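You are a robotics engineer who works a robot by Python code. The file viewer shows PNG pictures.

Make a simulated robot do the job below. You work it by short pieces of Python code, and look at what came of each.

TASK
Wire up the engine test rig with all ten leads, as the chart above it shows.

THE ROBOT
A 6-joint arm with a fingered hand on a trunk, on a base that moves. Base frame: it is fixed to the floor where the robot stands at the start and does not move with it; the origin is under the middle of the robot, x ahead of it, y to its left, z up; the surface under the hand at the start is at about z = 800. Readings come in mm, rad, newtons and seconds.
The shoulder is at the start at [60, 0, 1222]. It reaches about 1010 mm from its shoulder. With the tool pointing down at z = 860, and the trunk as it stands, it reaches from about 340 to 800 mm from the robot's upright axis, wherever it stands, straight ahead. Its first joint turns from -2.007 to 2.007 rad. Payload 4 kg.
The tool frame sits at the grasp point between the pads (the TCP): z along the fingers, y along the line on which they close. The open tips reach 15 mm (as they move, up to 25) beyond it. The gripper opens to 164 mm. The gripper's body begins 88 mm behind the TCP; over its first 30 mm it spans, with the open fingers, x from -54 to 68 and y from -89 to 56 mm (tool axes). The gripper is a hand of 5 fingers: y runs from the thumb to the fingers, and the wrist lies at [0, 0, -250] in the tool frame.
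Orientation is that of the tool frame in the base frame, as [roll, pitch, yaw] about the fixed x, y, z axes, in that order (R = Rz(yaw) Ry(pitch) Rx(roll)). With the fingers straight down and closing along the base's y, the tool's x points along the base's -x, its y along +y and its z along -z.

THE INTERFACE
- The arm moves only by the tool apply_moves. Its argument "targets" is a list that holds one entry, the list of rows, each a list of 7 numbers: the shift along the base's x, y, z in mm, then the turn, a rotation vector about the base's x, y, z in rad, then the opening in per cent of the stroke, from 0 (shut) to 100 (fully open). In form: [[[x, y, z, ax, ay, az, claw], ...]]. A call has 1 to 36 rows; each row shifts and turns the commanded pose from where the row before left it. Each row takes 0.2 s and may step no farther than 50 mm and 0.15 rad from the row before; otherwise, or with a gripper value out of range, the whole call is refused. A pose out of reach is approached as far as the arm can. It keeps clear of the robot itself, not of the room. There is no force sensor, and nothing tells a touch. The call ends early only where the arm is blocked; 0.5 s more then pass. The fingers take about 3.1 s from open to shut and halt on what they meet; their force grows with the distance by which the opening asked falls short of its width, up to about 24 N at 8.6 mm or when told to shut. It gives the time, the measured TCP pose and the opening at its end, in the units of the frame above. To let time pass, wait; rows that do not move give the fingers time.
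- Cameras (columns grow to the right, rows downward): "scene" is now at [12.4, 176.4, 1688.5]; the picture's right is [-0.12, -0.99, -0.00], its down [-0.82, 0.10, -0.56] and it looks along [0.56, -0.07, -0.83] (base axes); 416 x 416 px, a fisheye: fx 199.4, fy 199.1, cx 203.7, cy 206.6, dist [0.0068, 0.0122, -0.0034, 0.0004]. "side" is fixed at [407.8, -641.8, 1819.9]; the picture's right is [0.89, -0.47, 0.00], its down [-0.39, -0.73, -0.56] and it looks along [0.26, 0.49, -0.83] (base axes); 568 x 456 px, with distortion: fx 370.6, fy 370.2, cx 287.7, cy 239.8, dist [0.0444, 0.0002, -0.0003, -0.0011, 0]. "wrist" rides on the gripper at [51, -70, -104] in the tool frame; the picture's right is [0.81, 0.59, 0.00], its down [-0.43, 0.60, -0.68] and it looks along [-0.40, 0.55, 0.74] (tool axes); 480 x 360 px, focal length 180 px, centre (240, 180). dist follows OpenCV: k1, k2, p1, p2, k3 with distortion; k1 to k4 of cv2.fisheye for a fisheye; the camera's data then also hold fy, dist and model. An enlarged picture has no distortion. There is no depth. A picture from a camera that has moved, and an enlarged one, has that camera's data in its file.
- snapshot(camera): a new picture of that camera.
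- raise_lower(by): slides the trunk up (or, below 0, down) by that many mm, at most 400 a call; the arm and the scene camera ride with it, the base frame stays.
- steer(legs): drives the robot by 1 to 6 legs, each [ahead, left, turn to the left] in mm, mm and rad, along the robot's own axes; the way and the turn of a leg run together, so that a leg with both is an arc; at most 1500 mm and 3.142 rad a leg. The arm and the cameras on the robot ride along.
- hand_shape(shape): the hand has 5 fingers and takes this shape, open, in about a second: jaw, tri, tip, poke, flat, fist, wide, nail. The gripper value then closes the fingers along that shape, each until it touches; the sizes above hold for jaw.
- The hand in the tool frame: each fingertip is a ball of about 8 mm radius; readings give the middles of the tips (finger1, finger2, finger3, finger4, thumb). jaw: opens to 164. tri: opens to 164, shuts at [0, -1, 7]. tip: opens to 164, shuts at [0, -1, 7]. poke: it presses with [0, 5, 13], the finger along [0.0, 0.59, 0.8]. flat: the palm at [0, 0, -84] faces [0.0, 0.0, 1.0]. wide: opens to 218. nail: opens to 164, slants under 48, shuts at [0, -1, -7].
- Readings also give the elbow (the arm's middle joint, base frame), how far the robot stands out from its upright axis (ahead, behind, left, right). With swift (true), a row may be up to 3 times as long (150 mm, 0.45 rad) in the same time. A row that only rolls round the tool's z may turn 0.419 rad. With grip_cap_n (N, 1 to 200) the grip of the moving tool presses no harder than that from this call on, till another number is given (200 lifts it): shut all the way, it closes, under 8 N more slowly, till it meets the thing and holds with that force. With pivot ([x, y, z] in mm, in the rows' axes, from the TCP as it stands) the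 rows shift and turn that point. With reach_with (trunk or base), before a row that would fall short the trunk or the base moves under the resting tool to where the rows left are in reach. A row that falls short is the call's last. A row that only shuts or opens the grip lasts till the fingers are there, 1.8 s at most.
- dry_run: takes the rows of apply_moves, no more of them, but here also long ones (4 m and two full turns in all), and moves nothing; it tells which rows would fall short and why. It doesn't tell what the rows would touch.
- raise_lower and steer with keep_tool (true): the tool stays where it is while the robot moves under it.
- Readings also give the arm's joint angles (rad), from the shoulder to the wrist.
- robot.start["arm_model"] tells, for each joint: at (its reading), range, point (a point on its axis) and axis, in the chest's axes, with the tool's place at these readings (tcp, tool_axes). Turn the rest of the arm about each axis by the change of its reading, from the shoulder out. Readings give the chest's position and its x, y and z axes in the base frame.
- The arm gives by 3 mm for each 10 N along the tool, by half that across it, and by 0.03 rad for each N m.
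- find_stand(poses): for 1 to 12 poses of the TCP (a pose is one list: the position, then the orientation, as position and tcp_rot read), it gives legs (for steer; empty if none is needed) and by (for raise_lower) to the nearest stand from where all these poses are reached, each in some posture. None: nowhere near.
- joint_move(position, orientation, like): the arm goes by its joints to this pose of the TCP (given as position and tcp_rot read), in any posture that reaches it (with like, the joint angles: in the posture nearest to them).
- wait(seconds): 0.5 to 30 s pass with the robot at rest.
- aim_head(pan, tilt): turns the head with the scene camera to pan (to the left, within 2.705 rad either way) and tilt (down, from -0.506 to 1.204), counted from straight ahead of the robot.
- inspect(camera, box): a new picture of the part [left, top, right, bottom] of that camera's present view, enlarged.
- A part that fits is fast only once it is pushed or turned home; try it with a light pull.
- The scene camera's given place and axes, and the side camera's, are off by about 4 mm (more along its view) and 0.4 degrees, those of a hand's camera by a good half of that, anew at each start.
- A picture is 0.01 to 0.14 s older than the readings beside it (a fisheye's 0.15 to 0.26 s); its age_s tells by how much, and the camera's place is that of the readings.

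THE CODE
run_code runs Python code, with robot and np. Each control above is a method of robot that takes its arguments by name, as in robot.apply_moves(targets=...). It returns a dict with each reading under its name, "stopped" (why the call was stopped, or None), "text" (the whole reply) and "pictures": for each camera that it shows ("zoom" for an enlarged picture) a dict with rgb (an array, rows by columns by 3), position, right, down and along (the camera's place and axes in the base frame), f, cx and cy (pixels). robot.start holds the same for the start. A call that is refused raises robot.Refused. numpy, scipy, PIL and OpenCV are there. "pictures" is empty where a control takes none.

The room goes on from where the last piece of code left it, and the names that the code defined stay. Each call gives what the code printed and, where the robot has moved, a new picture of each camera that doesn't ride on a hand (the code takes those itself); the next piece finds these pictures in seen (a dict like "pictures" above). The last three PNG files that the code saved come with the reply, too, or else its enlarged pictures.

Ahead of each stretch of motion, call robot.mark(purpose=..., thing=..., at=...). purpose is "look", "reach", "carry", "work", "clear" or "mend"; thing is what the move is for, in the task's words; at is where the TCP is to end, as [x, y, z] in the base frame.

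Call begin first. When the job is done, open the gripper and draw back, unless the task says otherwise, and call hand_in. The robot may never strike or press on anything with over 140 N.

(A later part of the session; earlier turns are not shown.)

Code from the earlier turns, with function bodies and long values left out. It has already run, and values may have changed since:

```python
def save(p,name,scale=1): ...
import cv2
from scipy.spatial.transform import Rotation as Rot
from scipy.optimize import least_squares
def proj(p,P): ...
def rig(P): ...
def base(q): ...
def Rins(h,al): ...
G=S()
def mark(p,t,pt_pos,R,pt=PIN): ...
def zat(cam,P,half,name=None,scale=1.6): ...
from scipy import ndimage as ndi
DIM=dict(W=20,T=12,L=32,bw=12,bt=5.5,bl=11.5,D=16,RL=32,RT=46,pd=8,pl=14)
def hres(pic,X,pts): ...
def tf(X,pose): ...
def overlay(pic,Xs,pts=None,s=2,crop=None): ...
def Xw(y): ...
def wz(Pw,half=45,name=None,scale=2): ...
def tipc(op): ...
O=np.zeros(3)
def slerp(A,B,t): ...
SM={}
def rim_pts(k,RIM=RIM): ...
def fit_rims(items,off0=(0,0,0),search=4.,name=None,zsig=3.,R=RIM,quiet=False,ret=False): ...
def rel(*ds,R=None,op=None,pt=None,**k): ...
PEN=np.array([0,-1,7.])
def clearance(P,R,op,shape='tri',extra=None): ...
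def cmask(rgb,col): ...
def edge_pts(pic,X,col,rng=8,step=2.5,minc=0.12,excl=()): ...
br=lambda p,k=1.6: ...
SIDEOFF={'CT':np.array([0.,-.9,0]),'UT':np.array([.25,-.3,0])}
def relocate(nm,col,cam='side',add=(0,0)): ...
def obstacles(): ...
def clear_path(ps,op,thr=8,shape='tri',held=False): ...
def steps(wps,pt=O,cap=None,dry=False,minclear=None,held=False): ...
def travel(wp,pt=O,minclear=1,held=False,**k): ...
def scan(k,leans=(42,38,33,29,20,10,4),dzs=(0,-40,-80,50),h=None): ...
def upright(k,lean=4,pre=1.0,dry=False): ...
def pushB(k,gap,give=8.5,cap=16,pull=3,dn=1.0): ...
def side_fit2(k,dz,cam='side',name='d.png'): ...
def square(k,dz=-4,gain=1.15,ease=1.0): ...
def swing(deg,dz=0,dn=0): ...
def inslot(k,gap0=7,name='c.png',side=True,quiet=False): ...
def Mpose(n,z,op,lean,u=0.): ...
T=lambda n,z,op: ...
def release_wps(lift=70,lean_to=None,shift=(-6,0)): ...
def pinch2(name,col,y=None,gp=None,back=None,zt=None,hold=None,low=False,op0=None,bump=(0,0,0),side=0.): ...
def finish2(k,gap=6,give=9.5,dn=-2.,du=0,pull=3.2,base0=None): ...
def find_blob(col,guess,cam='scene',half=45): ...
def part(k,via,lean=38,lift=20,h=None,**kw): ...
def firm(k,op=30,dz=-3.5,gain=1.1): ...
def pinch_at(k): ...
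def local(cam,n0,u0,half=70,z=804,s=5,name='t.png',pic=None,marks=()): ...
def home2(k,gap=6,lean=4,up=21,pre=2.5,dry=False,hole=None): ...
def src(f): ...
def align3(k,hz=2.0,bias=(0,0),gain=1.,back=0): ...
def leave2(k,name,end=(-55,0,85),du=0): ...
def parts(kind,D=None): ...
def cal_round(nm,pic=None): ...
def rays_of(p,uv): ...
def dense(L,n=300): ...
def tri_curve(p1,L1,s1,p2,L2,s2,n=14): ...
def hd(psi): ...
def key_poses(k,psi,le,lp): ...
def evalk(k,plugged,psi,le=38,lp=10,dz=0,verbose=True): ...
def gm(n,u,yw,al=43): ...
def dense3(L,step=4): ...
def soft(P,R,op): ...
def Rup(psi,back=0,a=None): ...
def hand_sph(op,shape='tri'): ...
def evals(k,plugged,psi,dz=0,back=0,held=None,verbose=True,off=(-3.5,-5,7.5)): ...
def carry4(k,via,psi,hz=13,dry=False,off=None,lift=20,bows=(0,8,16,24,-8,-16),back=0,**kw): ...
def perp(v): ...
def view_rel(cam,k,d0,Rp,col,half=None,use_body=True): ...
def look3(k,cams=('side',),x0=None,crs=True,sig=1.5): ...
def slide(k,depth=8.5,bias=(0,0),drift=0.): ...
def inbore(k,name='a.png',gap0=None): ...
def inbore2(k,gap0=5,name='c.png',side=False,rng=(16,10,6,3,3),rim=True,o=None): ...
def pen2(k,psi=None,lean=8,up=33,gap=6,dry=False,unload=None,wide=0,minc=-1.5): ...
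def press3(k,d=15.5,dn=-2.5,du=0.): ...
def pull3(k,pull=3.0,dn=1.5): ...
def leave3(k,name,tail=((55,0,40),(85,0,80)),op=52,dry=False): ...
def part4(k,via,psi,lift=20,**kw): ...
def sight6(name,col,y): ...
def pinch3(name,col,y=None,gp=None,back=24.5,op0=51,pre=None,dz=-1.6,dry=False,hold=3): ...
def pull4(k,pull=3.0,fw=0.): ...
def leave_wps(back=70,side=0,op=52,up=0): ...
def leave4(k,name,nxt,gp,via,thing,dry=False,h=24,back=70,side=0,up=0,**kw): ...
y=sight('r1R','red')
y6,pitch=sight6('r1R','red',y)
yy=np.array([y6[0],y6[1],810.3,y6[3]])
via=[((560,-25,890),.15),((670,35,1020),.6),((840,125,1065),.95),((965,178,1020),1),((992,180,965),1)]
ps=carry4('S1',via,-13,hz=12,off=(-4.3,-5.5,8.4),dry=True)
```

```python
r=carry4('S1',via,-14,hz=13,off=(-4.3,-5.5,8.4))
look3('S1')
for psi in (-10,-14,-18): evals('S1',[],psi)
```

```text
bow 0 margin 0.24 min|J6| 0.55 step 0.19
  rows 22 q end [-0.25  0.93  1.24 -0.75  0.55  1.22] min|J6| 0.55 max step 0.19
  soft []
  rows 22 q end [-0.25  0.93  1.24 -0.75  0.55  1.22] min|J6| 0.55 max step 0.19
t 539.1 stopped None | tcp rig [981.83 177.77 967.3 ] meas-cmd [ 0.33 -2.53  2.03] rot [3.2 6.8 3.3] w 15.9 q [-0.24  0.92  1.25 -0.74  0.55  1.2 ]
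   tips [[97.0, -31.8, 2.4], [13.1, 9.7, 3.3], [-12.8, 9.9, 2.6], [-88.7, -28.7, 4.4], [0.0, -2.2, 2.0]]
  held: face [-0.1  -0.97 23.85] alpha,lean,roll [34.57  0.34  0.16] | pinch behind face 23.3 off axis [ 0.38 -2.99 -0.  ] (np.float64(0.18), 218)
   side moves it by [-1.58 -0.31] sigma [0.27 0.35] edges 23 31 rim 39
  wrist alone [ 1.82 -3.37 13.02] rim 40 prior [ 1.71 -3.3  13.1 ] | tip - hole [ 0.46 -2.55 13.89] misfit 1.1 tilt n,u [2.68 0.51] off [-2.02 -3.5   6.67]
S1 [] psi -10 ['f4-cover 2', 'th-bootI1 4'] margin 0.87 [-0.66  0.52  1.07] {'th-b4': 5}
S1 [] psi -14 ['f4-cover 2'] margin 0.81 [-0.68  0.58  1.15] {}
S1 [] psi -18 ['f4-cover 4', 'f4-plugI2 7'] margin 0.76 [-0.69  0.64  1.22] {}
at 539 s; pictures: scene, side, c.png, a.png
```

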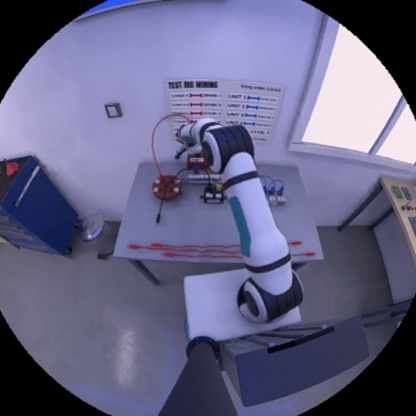

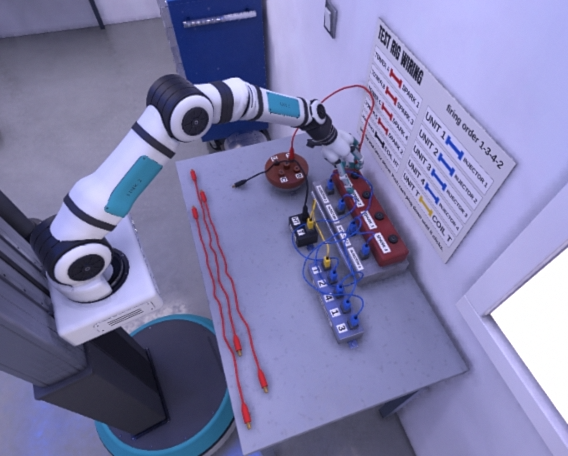

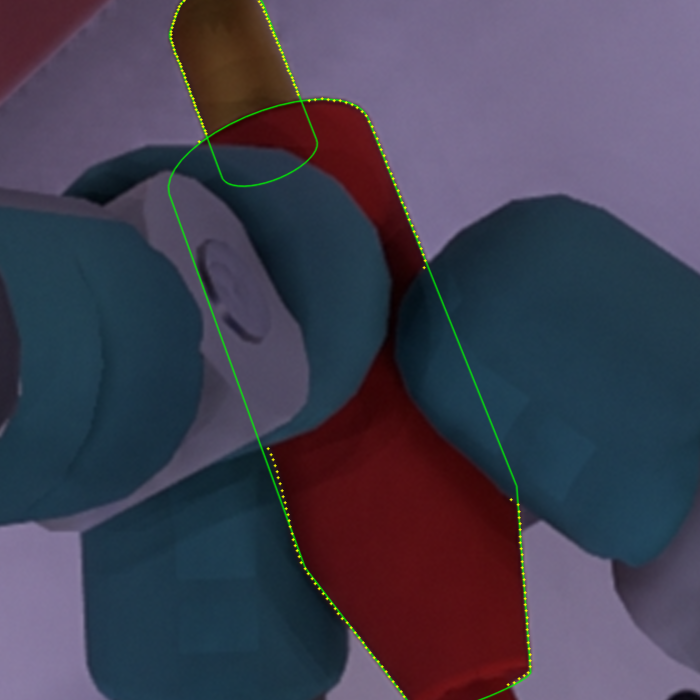

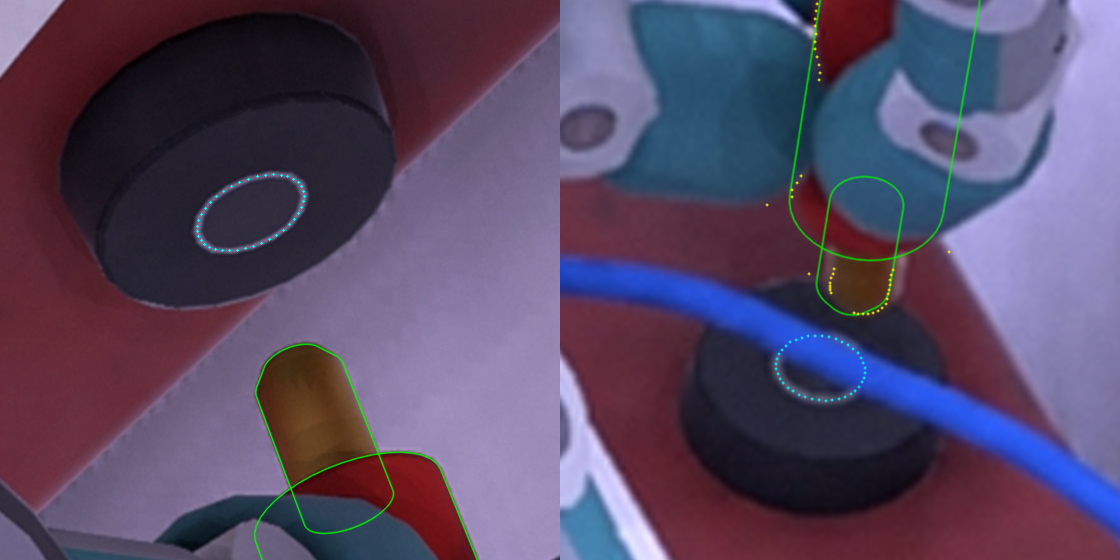

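```python
align3('S1',hz=4.5); look3('S1',crs=False); p=zat('side',base(SM['S1']+[0,0,6]),9); save(br(p,1.6),'s.png',2.)
```

```text
t 540.0 stopped None | tcp rig [982.95 180.38 958.1 ] meas-cmd [ 0.27 -2.79  1.64] rot [0.2 7.3 6.3] w 15.9 q [-0.25  0.95  1.19 -0.65  0.6   1.11]
   tips [[97.0, -31.8, 2.4], [13.1, 9.7, 3.3], [-12.8, 9.9, 2.6], [-88.7, -28.7, 4.4], [0.0, -2.2, 2.0]]
  held: face [-0.02 -1.01 23.73] alpha,lean,roll [34.7   0.41  0.04] | pinch behind face 23.2 off axis [ 0.33 -2.95 -0.  ] (np.float64(0.18), 213)
   side moves it by [ 0.38 -2.49] sigma [0.28 0.32] edges 28 32 rim 36
  wrist alone [-0.3   0.29  4.57] rim 35 prior [-0.18  0.21  4.48] | tip - hole [0.14 0.76 5.35] misfit 4.4 tilt n,u [-0.14 -0.07] off [-2.26 -4.19  5.91]
at 540 s; pictures: scene, side, c.png, a.png, s.png
```

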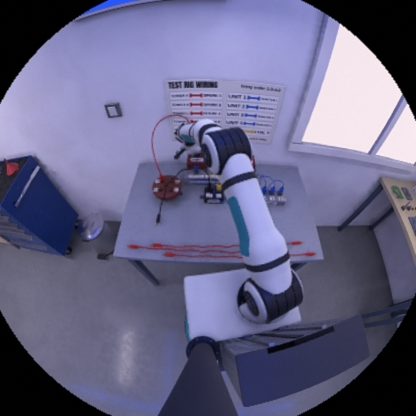

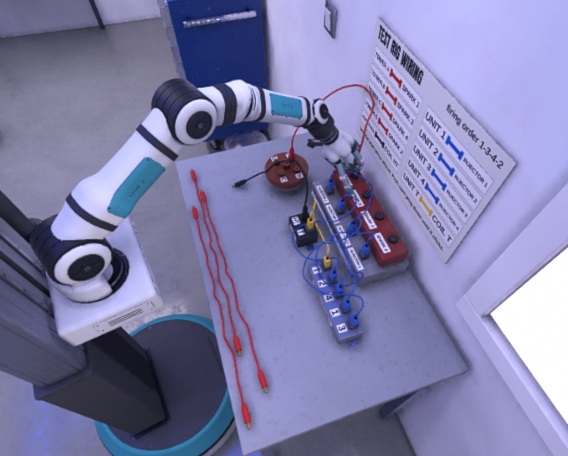

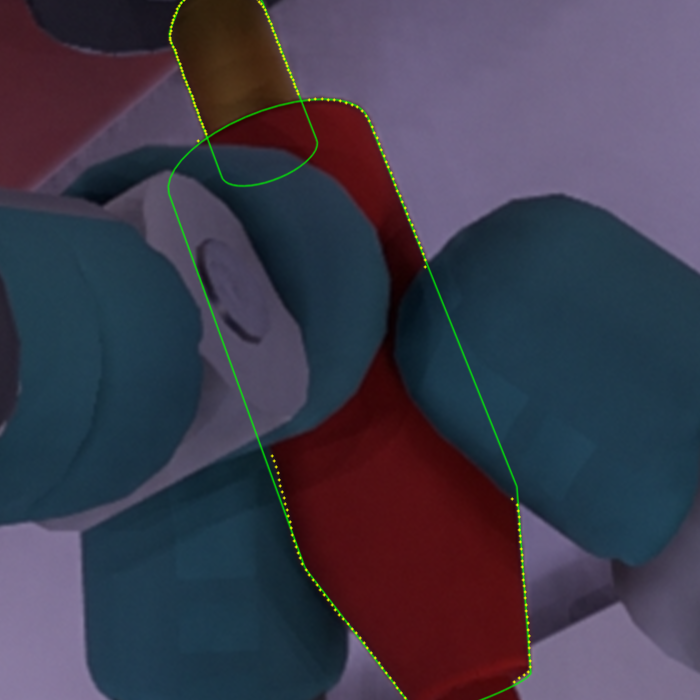

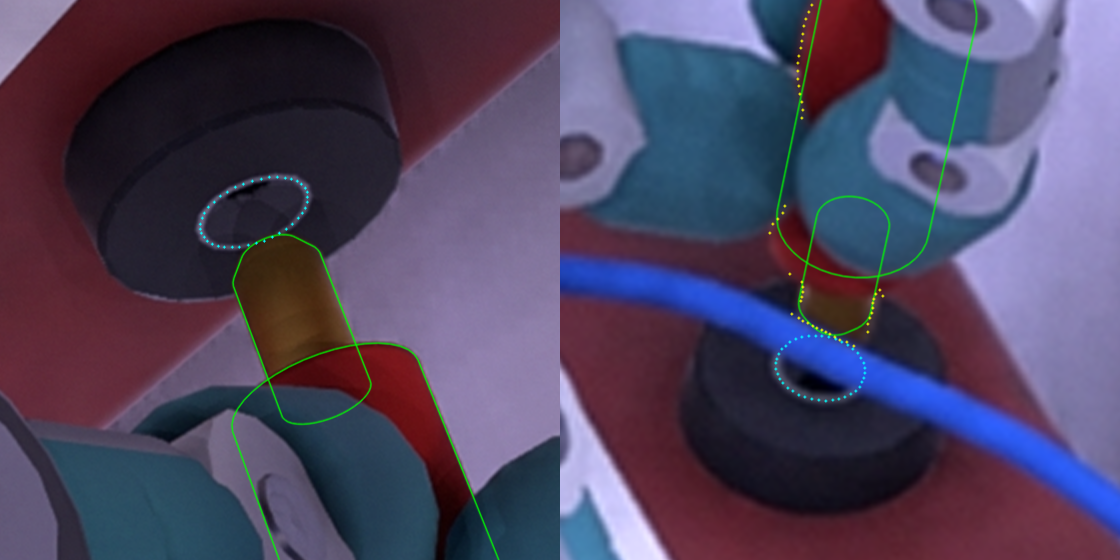

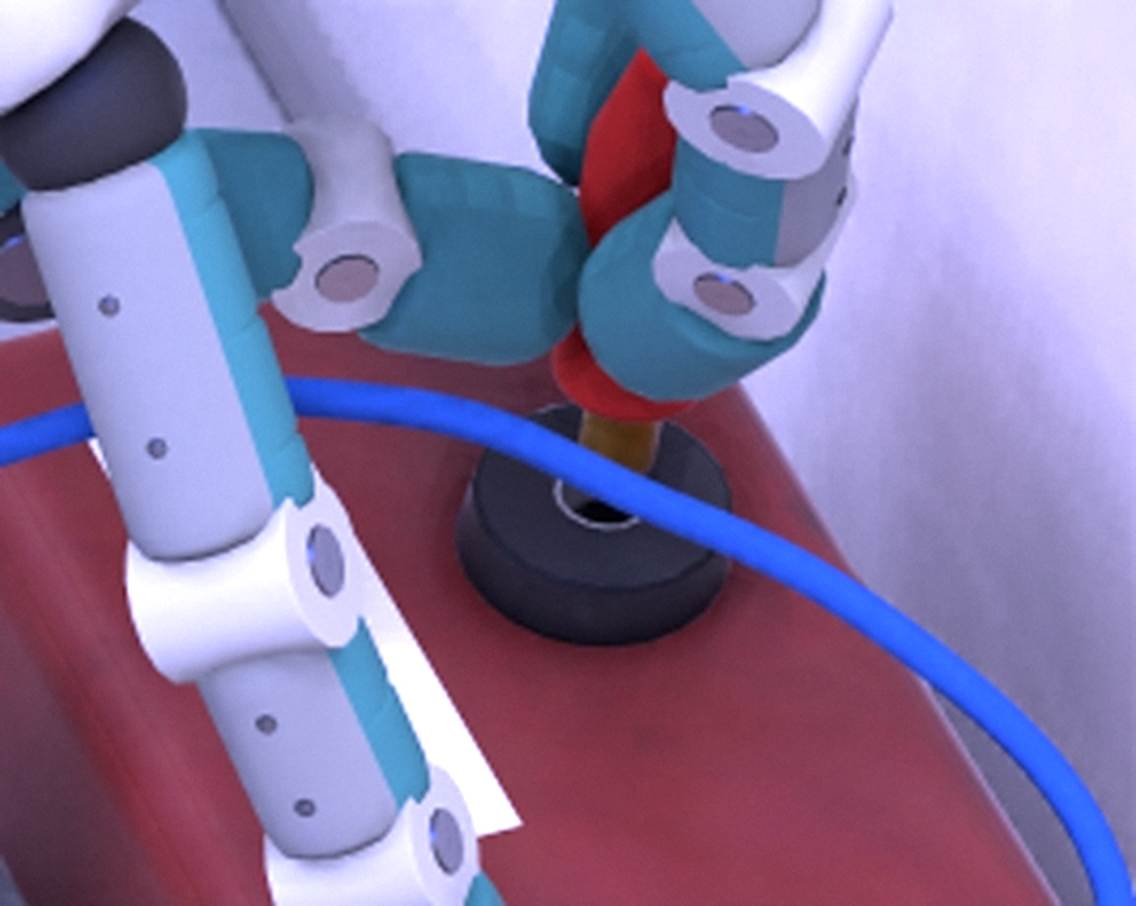

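```python
def view_rel(cam,k,d0,Rp,col,half=None,use_body=True):
    pic=zat(cam,base(SM[k]+[0,0,12]),half or (38 if cam=='side' else 33)); o,ob=fit_rims([(pic,k)],off0=SIDEOFF.get(k,np.zeros(3)) if cam=='side' else np.zeros(3),zsig=.05,quiet=True,search=2 if cam=='side' else 3,ret=True); nr=len(ob[0][2])
    if cam=='side' and k in SIDEOFF and (nr<22 or np.linalg.norm(o-SIDEOFF[k])>.5): o=SIDEOFF[k]; nr=-1
    elif cam=='side' and k not in SIDEOFF and nr>22: SIDEOFF[k]=o
    H=base(SM[k]+o); Bv=perp(H-pic['position']); PT=parts('round'); w=np.zeros(2); mk=lambda w:(H+d0+w@Bv-Rp[:,2]*DIM['pl'],Rp); n=0
    db=ndi.distance_transform_edt(~ndi.binary_opening(cmask(pic['rgb'],'blue'))); dt=ndi.distance_transform_edt(~ndi.binary_opening(cmask(pic['rgb'],'teal')))
    def keep(e,r1,r2):
        i=e.astype(int); return e[(db[i[:,1],i[:,0]]>r1)&(dt[i[:,1],i[:,0]]>r2)] if len(e) else e
    for rg in (6,4,3):
        M={j:tf(v,mk(w)) for j,v in PT.items()}; e=keep(edge_pts(pic,M['tip'],'gold',rng=rg,excl=[M['body']],step=.7,minc=.05),2.5,2)
        e2=keep(edge_pts(pic,M['body'],col,rng=min(rg,5),excl=[M['tip']],step=1.),2.5,2.2) if use_body and col=='red' else np.zeros((0,2)); n=len(e)+len(e2)
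        if n<8: break
        s=least_squares(lambda w:np.r_[hres(pic,tf(PT['tip'],mk(w)),e),hres(pic,tf(PT['body'],mk(w)),e2)*.6,w*.3],w,loss='cauchy',f_scale=.4); w=s.x
    im=overlay(dict(pic,rgb=br(pic,1.35)),[tf(v,mk(w)) for v in PT.values()],np.vstack([e,e2]),5,None)
    for x in proj(pic,base(SM[k]+o+rim_pts(k)[0])): cv2.circle(im,tuple(np.round(x*5-.5).astype(int).tolist()),1,(0,255,255),-1)
    c=proj(pic,H+[0,0,14])*5; im=cv2.getRectSubPix(im,(560,560),(float(c[0]),float(c[1])))
    cov=np.linalg.inv(s.jac.T@s.jac)*.6**2+np.eye(2)*.25**2 if n>=8 else np.eye(2)*1e4
    print('  ',cam,'moves it by',w.round(2),'sigma',np.sqrt(np.diag(cov)).round(2),'edges',len(e),len(e2),'rim',nr); return Bv,Bv@d0+w,cov,im
print(SIDEOFF.get('S1')); G.off=np.array([-2.02,-3.5,6.67]); look3('S1',crs=False)
```

```text
[ 1.56  0.73 -0.  ]
  held: face [-0.02 -1.01 23.77] alpha,lean,roll [34.59  0.36  0.13] | pinch behind face 23.3 off axis [ 0.31 -2.92 -0.  ] (np.float64(0.2), 218)
   side moves it by [ 0.35 -0.06] sigma [0.28 0.37] edges 9 26 rim 37
  wrist alone [-0.26  0.26  4.53] rim 35 prior [-0.15  0.18  4.45] | tip - hole [0.13 0.04 4.32] misfit 0.3 tilt n,u [-0.04 -0.15] off [-2.21 -3.5   6.89]
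at 540 s; pictures: c.png, a.png
```

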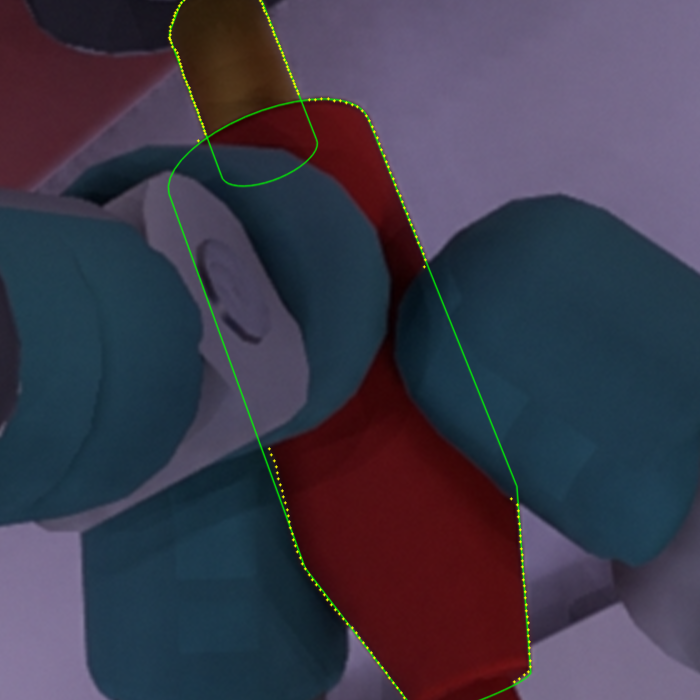

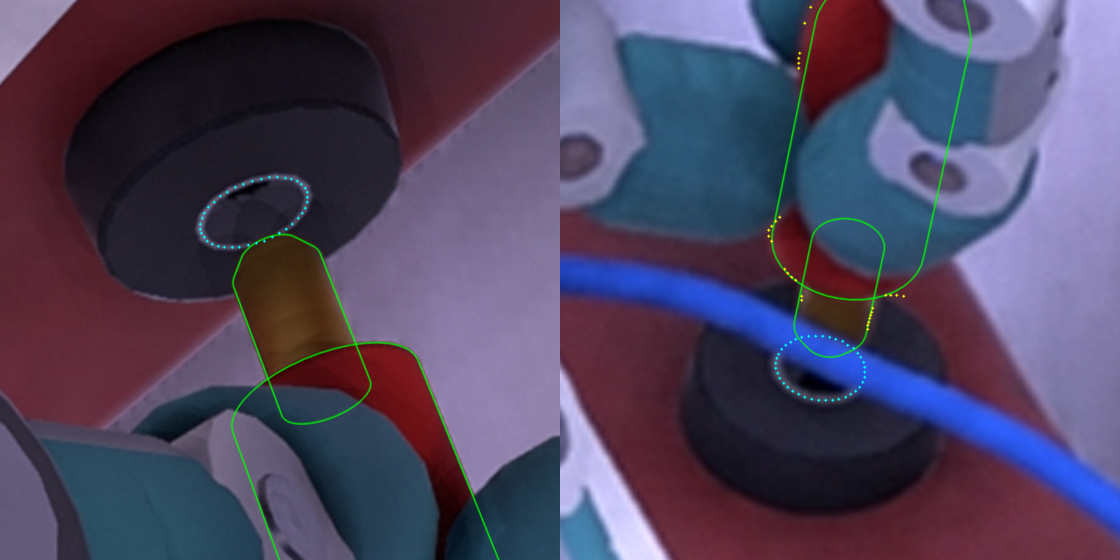

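```python
slide('S1',depth=9,drift=.4); pose=inbore('S1')
```

```text
t 541.3 stopped None | tcp rig [982.34 180.99 946.4 ] meas-cmd [ 0.19 -2.23  3.26] rot [-1.   6.5  6.3] w 15.8 q [-0.25  0.98  1.18 -0.67  0.59  1.13]
   tips [[97.0, -31.8, 2.4], [13.1, 9.7, 3.3], [-12.8, 9.9, 2.6], [-88.7, -28.7, 4.4], [0.0, -2.2, 2.0]]
  down 11.7 load 1.4
  held: face [-0.35 -0.82 23.67] alpha,lean,roll [32.99 -0.97  0.06] | pinch behind face 23.2 off axis [ 0.11 -2.38 -0.  ] (np.float64(0.16), 148)
  load 1.4 gap about 7.4 face-hole [-0.34 -0.24] tilt n,u [ 1.24 -1.89] meas-cmd [ 0.19 -2.23  3.26]
at 541 s; pictures: scene, side, c.png, a.png
```

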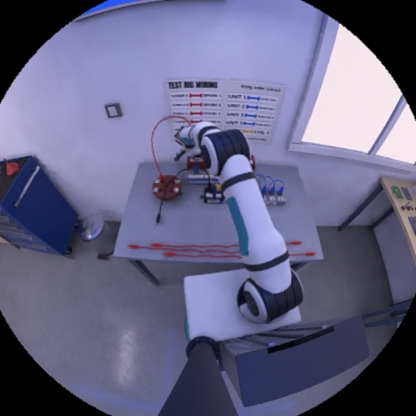

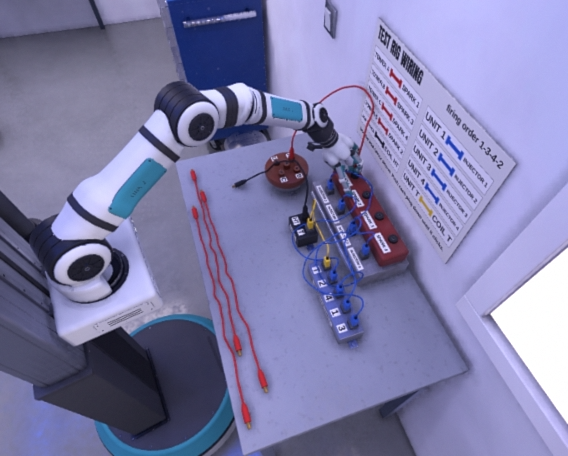

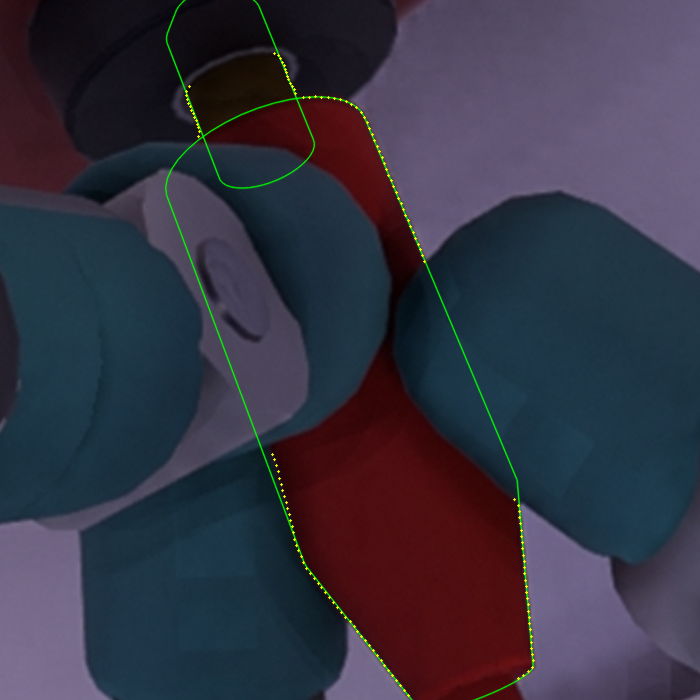

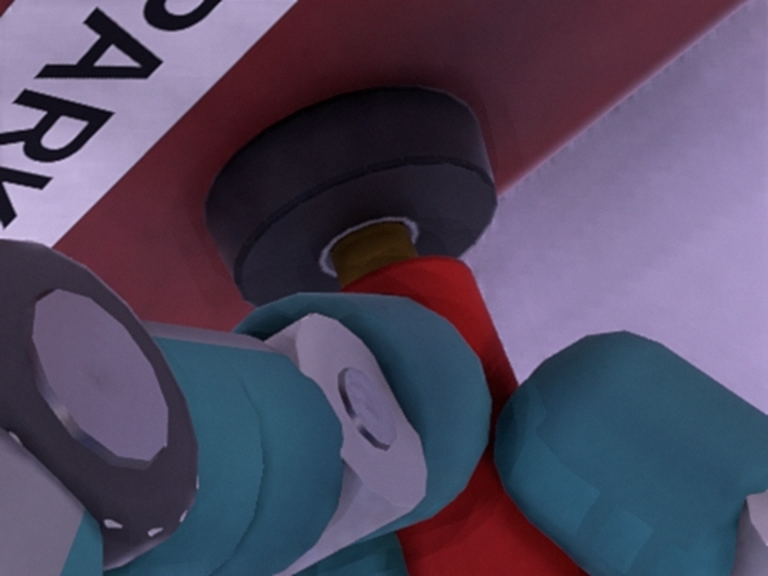

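```python
def push4(k,pose,give=8.2,gain=.6,drift=0.):
    load=(G.P-G.cP)[2]-G.mc0; gap=rig(pose[0])[2]+load-G.hole[2]; d=gap+give-load; a=rig(pose[1][:,2]); lat=np.r_[a[:2]*24*gain,0]+rig(G.h)*drift; z0=G.P[2]
    n=int(np.ceil(d/3.7)); mark('work',G.thing,G.cP-[0,0,gap-load],G.cR,O)
    rel(*[(lat/2 if i<2 else 0)+np.array([0,0,-d/n]) for i in range(n)],pt=PEN,vmax=3.9,ease=False); print('  asked %.1f went down %.1f'%(d,z0-G.P[2])); return inbore(k)
pose=push4('S1',pose); S2=zat('side',base(SM['S1']+[0,0,12]),20); save(br(S2,1.6),'s.png',1.3)
```

```text
t 542.5 stopped None | tcp rig [980.83 182.27 936.6 ] meas-cmd [-1.64 -0.47  7.67] rot [-7.5  5.1  5.3] w 16.3 q [-0.25  1.    1.17 -0.69  0.59  1.15]
   tips [[97.0, -31.8, 2.4], [11.9, 8.6, 2.4], [-14.2, 9.1, 2.8], [-90.3, -27.2, 5.0], [-0.7, 2.8, -1.5]]
  asked 14.2 went down 9.8
  held: face [-1.17  2.18 22.1 ] alpha,lean,roll [34.22 -1.89 -0.03] | pinch behind face 19.9 off axis [-0.63 -5.45  0.  ] (np.float64(0.15), 105)
  load 5.8 gap about 0.7 face-hole [ 1.34 -1.97] tilt n,u [-0.09 -2.86] meas-cmd [-1.64 -0.47  7.67]
at 542 s; pictures: scene, side, c.png, a.png, s.png
```

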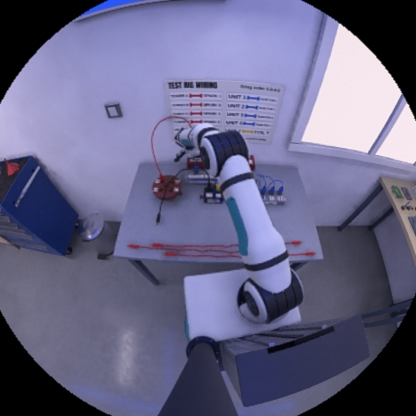

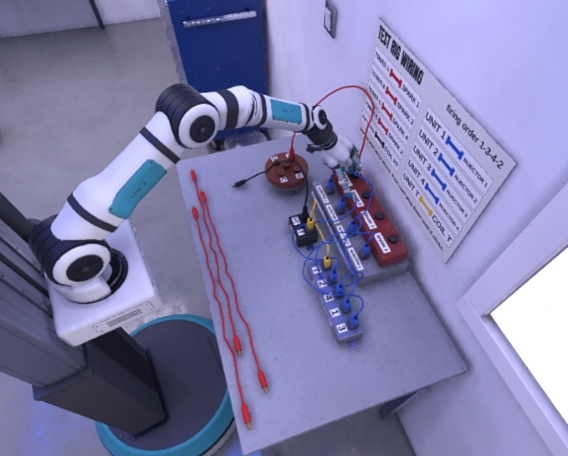

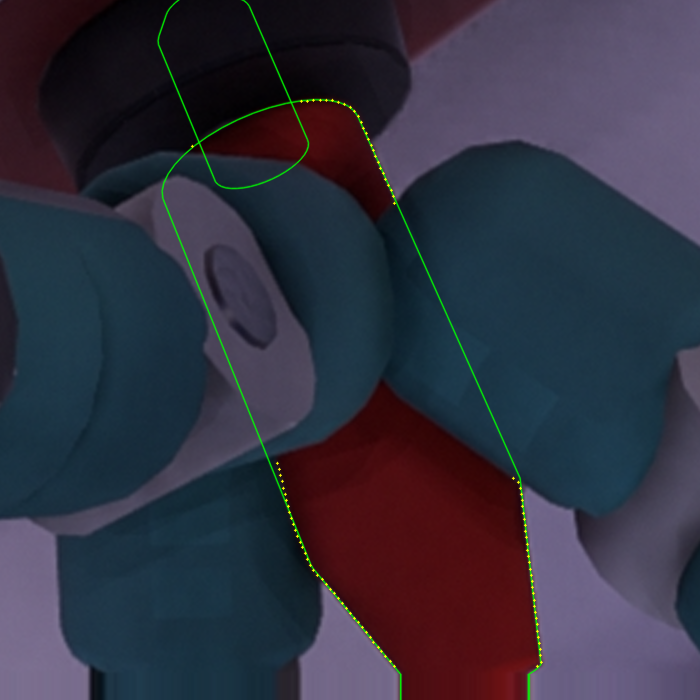

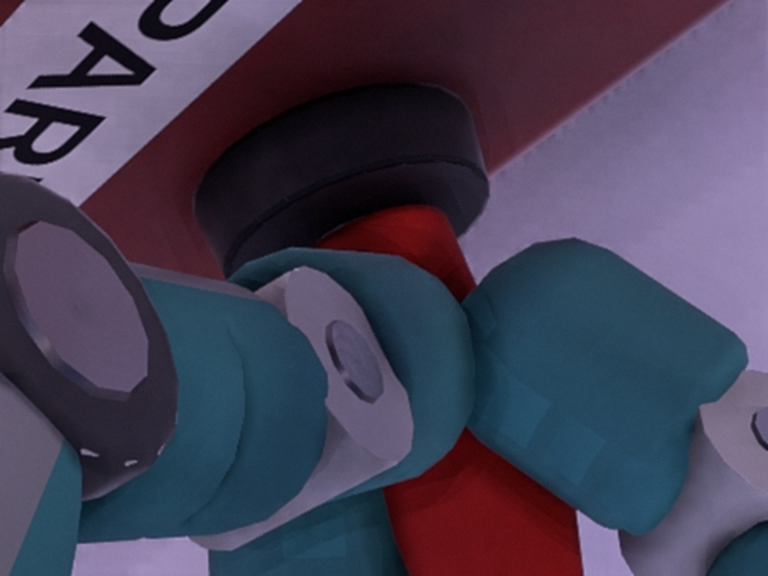

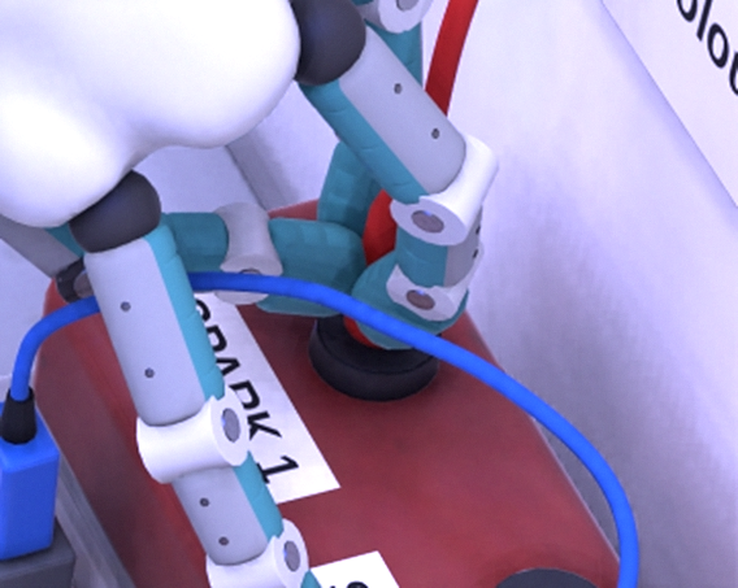

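```python
load=(G.P-G.cP)[2]-G.mc0
pr=wz(base(G.hole+[0,0,2-load]),22); save(br(pr,2.2),'a.png',2.2); S2=zat('side',base(SM['S1']+[0,0,5]),7); save(br(S2,1.8),'s.png',1.8)
```

```text
at 542 s; pictures: a.png, s.png
```

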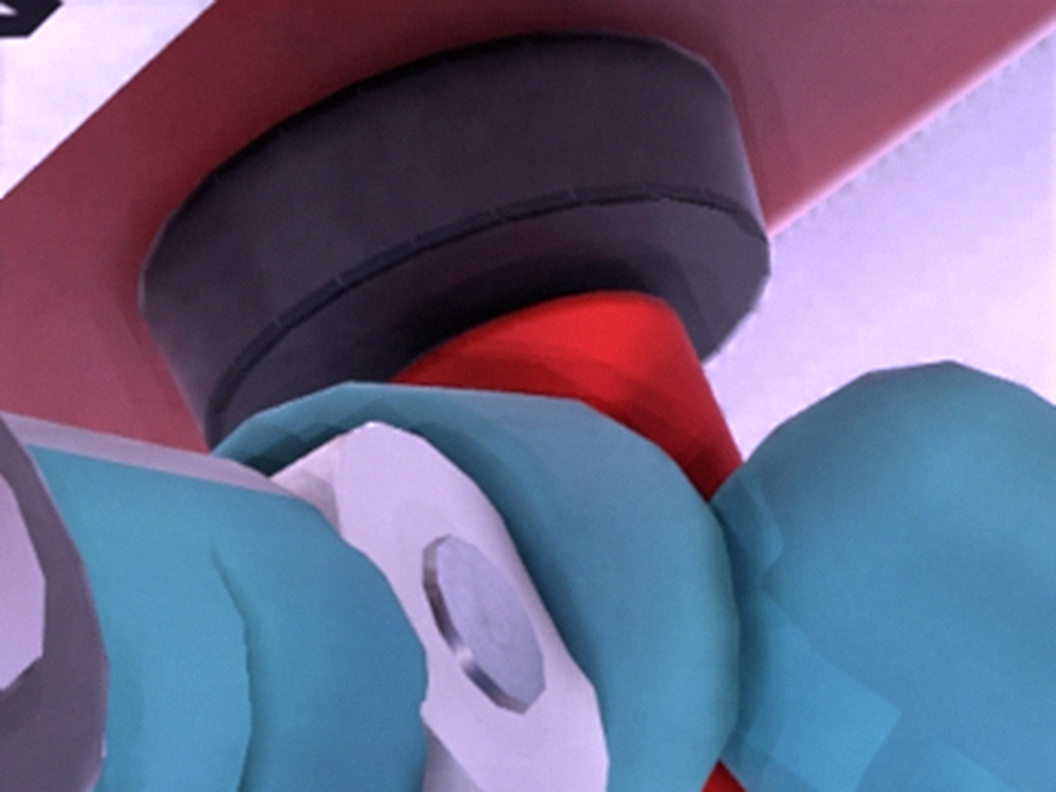

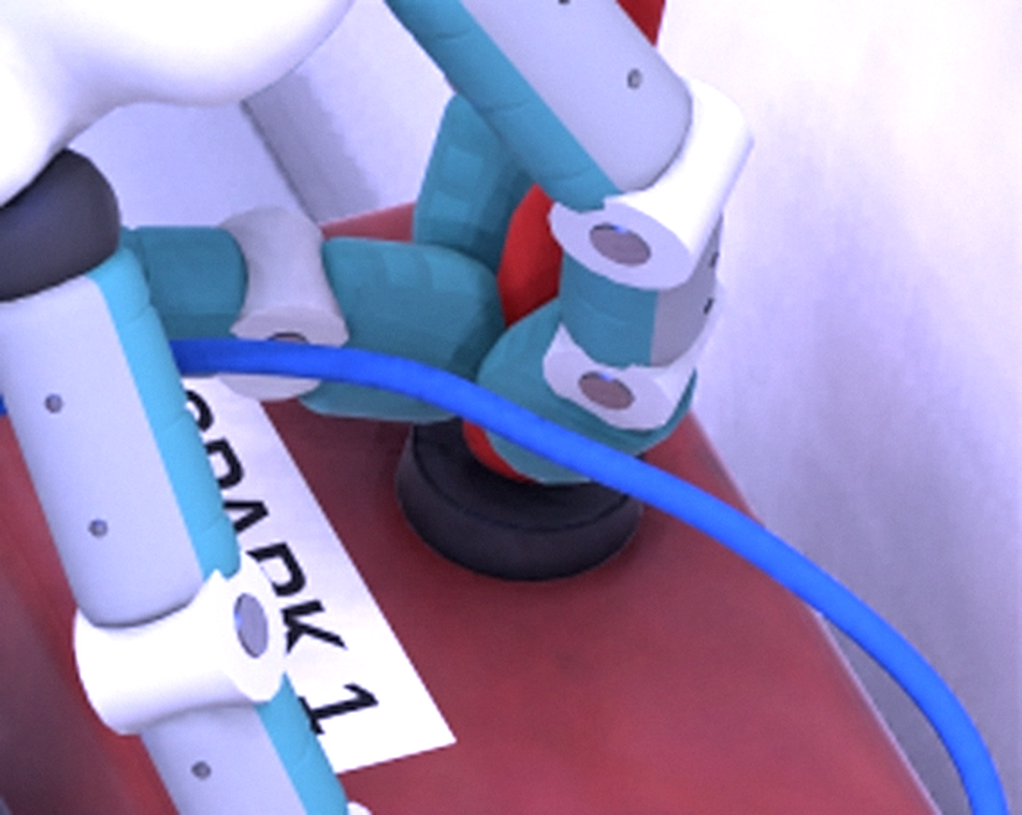

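```python
def circ(c,r,n=240):
    t=np.linspace(0,2*np.pi,n); return np.array(c)+r*np.stack([np.cos(t),np.sin(t),0*t],1)
def dist_curve(pic,C,pts):
    uv=proj(pic,base(C)); a=uv[:-1]; d=np.diff(uv,axis=0); w=pts[:,None]-a[None]; t=np.clip((w*d).sum(2)/(d*d).sum(1),0,1); e=w-t[...,None]*d; D=np.linalg.norm(e,axis=2); i=D.argmin(1); j=np.arange(len(pts))
    return D[j,i]*np.sign(d[i,0]*w[j,i,1]-d[i,1]*w[j,i,0])
disc=np.array([(215,420),(250,355),(300,310),(350,277),(420,240),(495,215),(575,197),(650,190),(700,197),(750,215),(768,245),(745,315),(712,355)])/2.2
face=np.array([(395,378),(440,345),(500,315),(560,297),(620,291),(660,298),(680,320)])/2.2
c0=G.hole-[0,0,load]
for Rd in (13.5,14,14.5):
    s=least_squares(lambda w:np.r_[dist_curve(pr,circ(w[:3],Rd),disc),dist_curve(pr,circ(w[:3]+[0,0,w[3]+.2],8.4),face)],np.r_[c0,1.],loss='soft_l1'); print(Rd,s.x[:3]-c0,'gap',s.x[3].round(2),np.abs(s.fun).mean().round(2))
p3=zat('side',base(SM['S3']),7); im=cv2.resize(br(p3,1.9),None,fx=2,fy=2,interpolation=cv2.INTER_CUBIC)
o=fit_rims([(p3,'S3')],off0=SIDEOFF.get('S3',np.zeros(3)),zsig=.05,search=3); 
for r_ in (14,):
    for x in proj(p3,base(circ(SM['S3']+o,r_,40))): cv2.circle(im,tuple(np.round(x*2-.5).astype(int).tolist()),1,(0,255,0),-1)
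save(im,'s.png')
```

```text
13.5 [-2.    0.1  -0.02] gap 1.9 0.98
14 [ 2.17 -2.88 -2.32] gap 1.84 1.23
14.5 [ 6.34 -5.88 -4.63] gap 1.77 1.48
  rims: shift [ 0.7 -0.6  0. ] res 0.19 [('S3', 40)]
at 542 s; pictures: s.png
```

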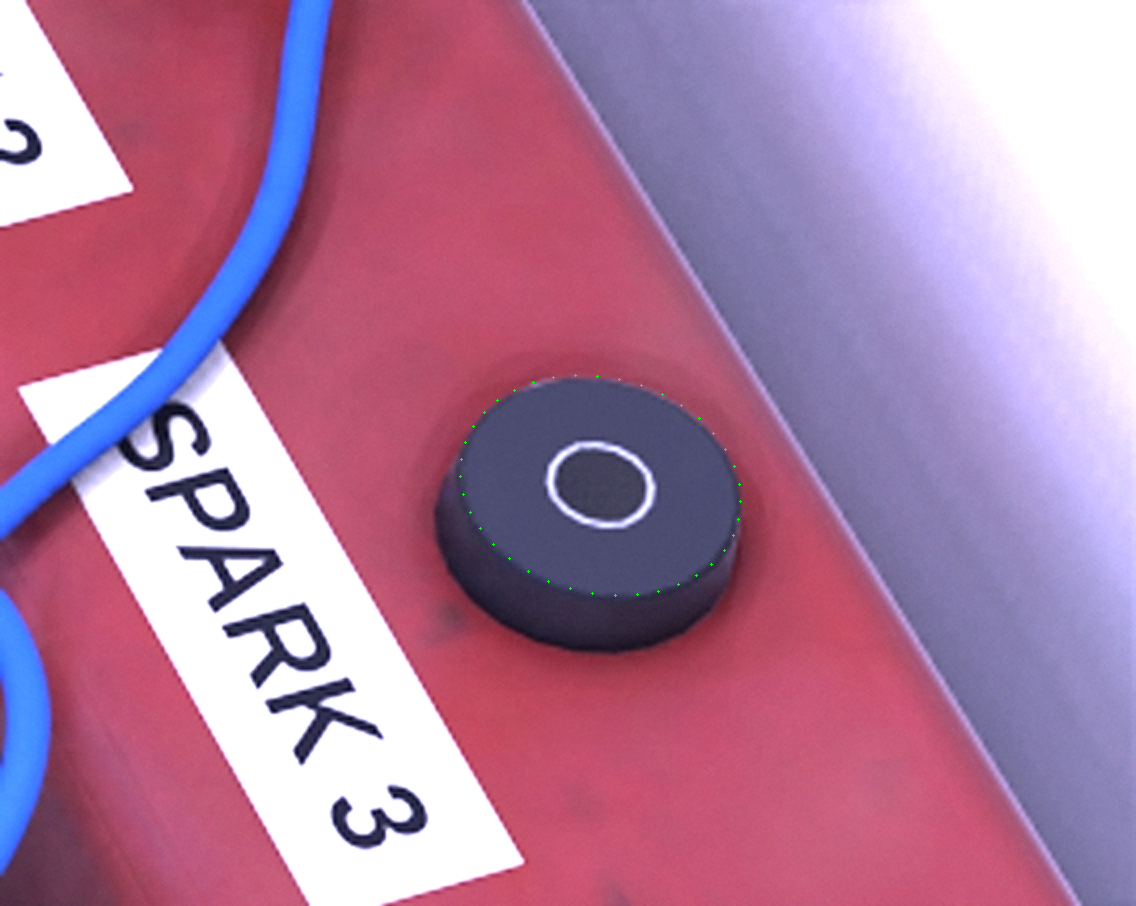

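```python
z0=G.P[2]; h=rig(G.h)
rel(-h*1.2+[0,-.4,-2.2],-h*.6+[0,-.3,-2.4],pt=PEN,vmax=3.8,ease=False); print('down',z0-G.P[2]); pose=inbore('S1')
load=(G.P-G.cP)[2]-G.mc0; pr2=wz(base(G.hole+[0,0,2-load]),22); save(np.hstack([br(pr,2.2),br(pr2,2.2)]),'a.png',1.6)
```

```text
t 543.4 stopped None | tcp rig [980.18 181.87 933.7 ] meas-cmd [-4.03  0.26  9.37] rot [-25.2  12.6   1.2] w 15.2 q [-0.25  1.01  1.15 -0.69  0.61  1.14]
   tips [[97.0, -31.8, 2.4], [10.9, 6.1, 0.9], [-10.7, 4.7, 0.9], [-90.9, -25.1, 5.4], [-0.3, 4.2, -3.4]]
down 2.8999999999999773
  held: face [-0.45  5.25 19.35] alpha,lean,roll [36.96  0.48 -0.03] | pinch behind face 14.8 off axis [  0.68 -10.97   0.  ] (np.float64(0.07), 86)
  load 7.5 gap about 1.8 face-hole [ 4.08 -2.85] tilt n,u [-2.62 -0.92] meas-cmd [-4.03  0.26  9.37]
at 543 s; pictures: scene, side, c.png, a.png
```

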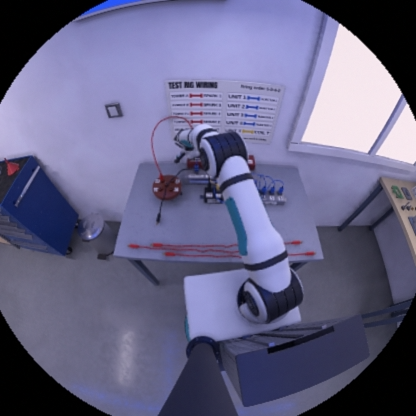

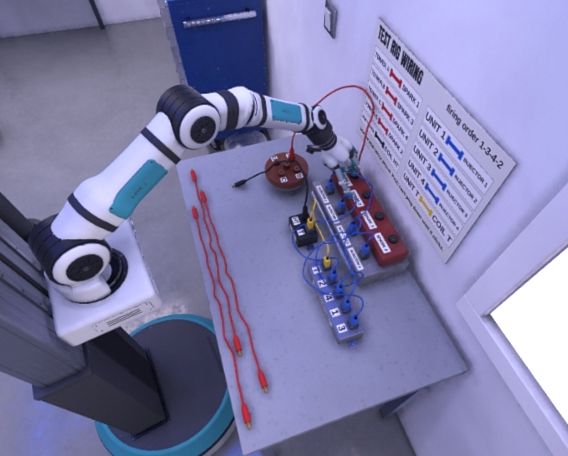

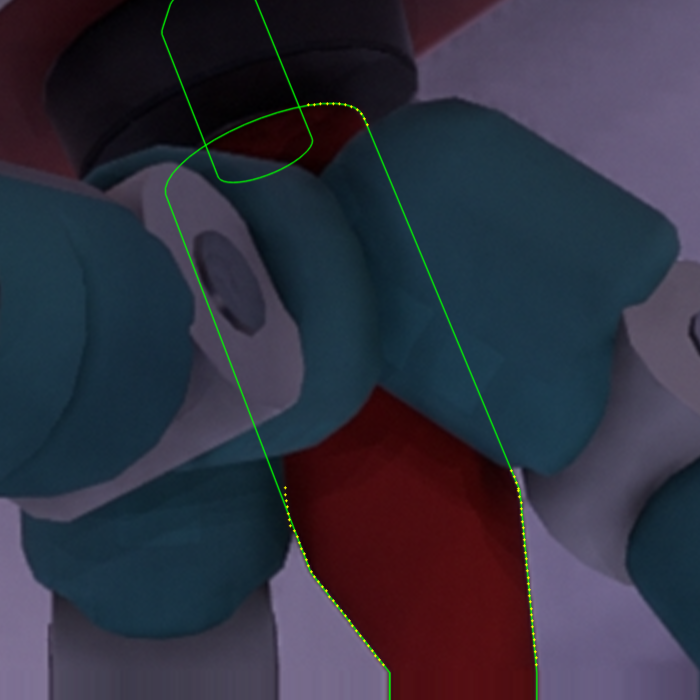

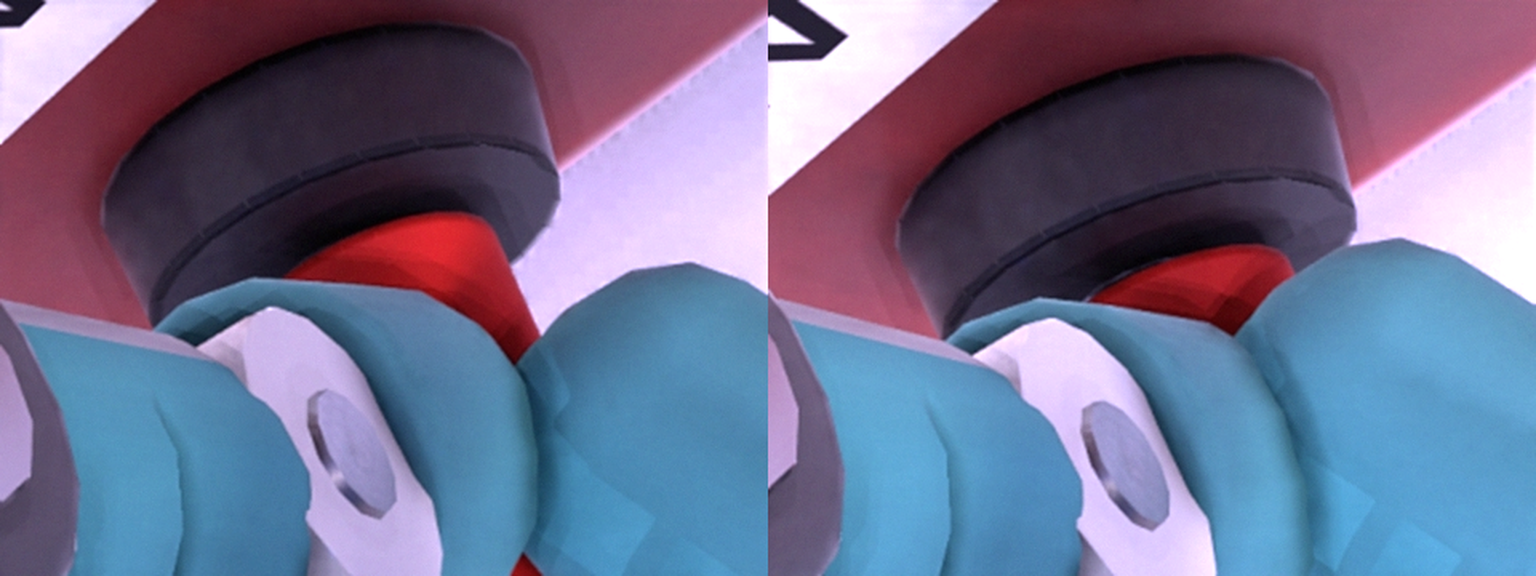

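```python
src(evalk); print(PEN)
for psi,le in ((-14,18),(-14,22),(-6,18),(0,18),(-20,18)):
    print(psi,le); pen2('S1',psi=psi,lean=le,up=33,gap=2,dry=True)
```

```text
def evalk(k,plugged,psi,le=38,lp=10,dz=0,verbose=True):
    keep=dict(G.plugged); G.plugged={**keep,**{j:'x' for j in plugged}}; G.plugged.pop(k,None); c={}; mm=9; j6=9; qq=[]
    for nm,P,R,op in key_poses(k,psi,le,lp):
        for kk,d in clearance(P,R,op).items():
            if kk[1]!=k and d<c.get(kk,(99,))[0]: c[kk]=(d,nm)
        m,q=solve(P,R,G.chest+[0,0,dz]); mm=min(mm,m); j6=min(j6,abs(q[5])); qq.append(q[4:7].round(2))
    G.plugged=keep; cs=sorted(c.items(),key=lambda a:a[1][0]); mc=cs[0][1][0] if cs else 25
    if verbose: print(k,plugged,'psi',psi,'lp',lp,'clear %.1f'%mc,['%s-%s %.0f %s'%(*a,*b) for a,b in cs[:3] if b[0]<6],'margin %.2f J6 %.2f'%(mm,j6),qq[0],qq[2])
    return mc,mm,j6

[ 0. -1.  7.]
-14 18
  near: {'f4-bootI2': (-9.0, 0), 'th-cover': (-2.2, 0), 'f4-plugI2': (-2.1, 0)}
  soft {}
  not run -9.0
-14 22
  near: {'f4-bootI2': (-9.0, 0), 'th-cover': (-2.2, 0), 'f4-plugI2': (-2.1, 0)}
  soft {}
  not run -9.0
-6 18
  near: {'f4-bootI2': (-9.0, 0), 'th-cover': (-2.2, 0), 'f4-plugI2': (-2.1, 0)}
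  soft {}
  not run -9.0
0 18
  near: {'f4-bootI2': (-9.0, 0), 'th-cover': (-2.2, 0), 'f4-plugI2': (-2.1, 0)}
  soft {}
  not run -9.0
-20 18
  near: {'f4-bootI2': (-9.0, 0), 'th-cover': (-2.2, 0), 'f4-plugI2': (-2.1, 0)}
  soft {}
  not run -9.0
at 543 s; pictures: none, as the robot has not moved
```

```python
def pen4(k,psi,lean,mc,up=33,gap=2,dry=False,minc=-1.5,rise=5):
    h=hd(psi); R0=G.cR; R1=Rins(h,lean); H=G.hole-np.array(mc); zf=gap+up+14*np.sin(np.radians(lean))
    Mf=lambda d,z:base(H+[0,0,z])-h*d; Pf=base(H+[0,0,gap+up])-R1@PEN
    def W(s,M,o): R=slerp(R0,R1,s); return (M-R@tipc(o),R,o)
    p1=G.P-base(mc)+G.h*.5; m1=rig(p1+[0,0,rise*.4]+R0@tipc(24))-H; d1=-(m1@rig(h)); z1=m1[2]; n=max(3,int(np.ceil(Rot.from_matrix(R1@R0.T).magnitude()/.13)))
    wp=[((G.cP+p1*3)/4,R0,min(G.open+10,24)),(p1+[0,0,rise*.4],R0,24)]
    for i in range(1,n+1):
        s=i/n; wp.append(W(s,Mf(d1+(4-d1)*s**1.3,z1+(zf-z1)*min(1,s*1.35)),min(24+9*i,39)))
    wp+=[W(1,Mf(8.5,zf),31),W(1,Mf(12.3,zf),22),(Pf,R1,12),(Pf,R1,2),(Pf,R1,2),(Pf,R1,2)]
    G.penmode=True; ps=steps(wp,pt=O,dry=True); m=clear_path(ps[1:],[max(w[2],14) for w in wp[1:]],thr=4); print('  soft',soft(*ps[-1],14),'start',round(d1,1),round(z1,1))
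    if dry or m<minc or G.problem: print('  not run',m); G.penmode=False; return
    mark('mend' if gap<4 else 'work',G.thing,Pf,R1,O); steps(wp,pt=O); G.gap=gap; G.h=h; G.psi=psi; G.mc0=mc[2]
    print('  tips',[rig(G.P+G.R@x)-G.hole for x in G.tips[[1,2,4]]]); return True
mc=(.3,-2.4,1.8)
for psi,le in ((-14,18),(-6,18),(0,18),(-6,15)):
    print(psi,le); pen4('S1',psi,le,mc,dry=True)
print(clearance(G.P,G.R,15))
```

```text
-14 18
  near: {'f4-bootI2': (-5.5, 0), 'f4-plugI2': (0.0, 0), 'th-cover': (3.0, 0)}
  soft {} start 2.1 22.0
  not run -5.5
-6 18
  near: {'f4-bootI2': (-5.5, 0), 'f4-plugI2': (0.0, 0), 'th-cover': (3.0, 0)}
  soft {} start 1.9 22.0
  not run -5.5
0 18
  near: {'f4-bootI2': (-5.5, 0), 'f4-plugI2': (0.0, 0), 'th-cover': (3.0, 0)}
  soft {} start 1.7 22.0
  not run -5.5
-6 15
  near: {'f4-bootI2': (-5.5, 0), 'f4-plugI2': (0.0, 0), 'th-cover': (3.0, 0)}
  soft {} start 1.9 22.0
  not run -5.5
{(np.str_('th'), 'cover'): np.float64(14.873088539648574), (np.str_('f4'), 'cover'): np.float64(5.093722908583537), (np.str_('f2'), 'cover'): np.float64(21.308038674660907), (np.str_('f3'), 'cover'): np.float64(22.163724975237983), (np.str_('th'), 'plugI1'): np.float64(12.873091413490506), (np.str_('f4'), 'plugI2'): np.float64(9.087014220570605), (np.str_('th'), 'bootI1'): np.float64(5.944715544121124), (np.str_('f4'), 'bootI2'): np.float64(12.007516415157848), (np.str_('f3'), 'S1'): np.float64(12.134207591623756), (np.str_('f2'), 'S1'): np.float64(11.008038674660952), (np.str_('th'), 'S1'): np.float64(8.72045142384663)}
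at 543 s; pictures: none, as the robot has not moved
```

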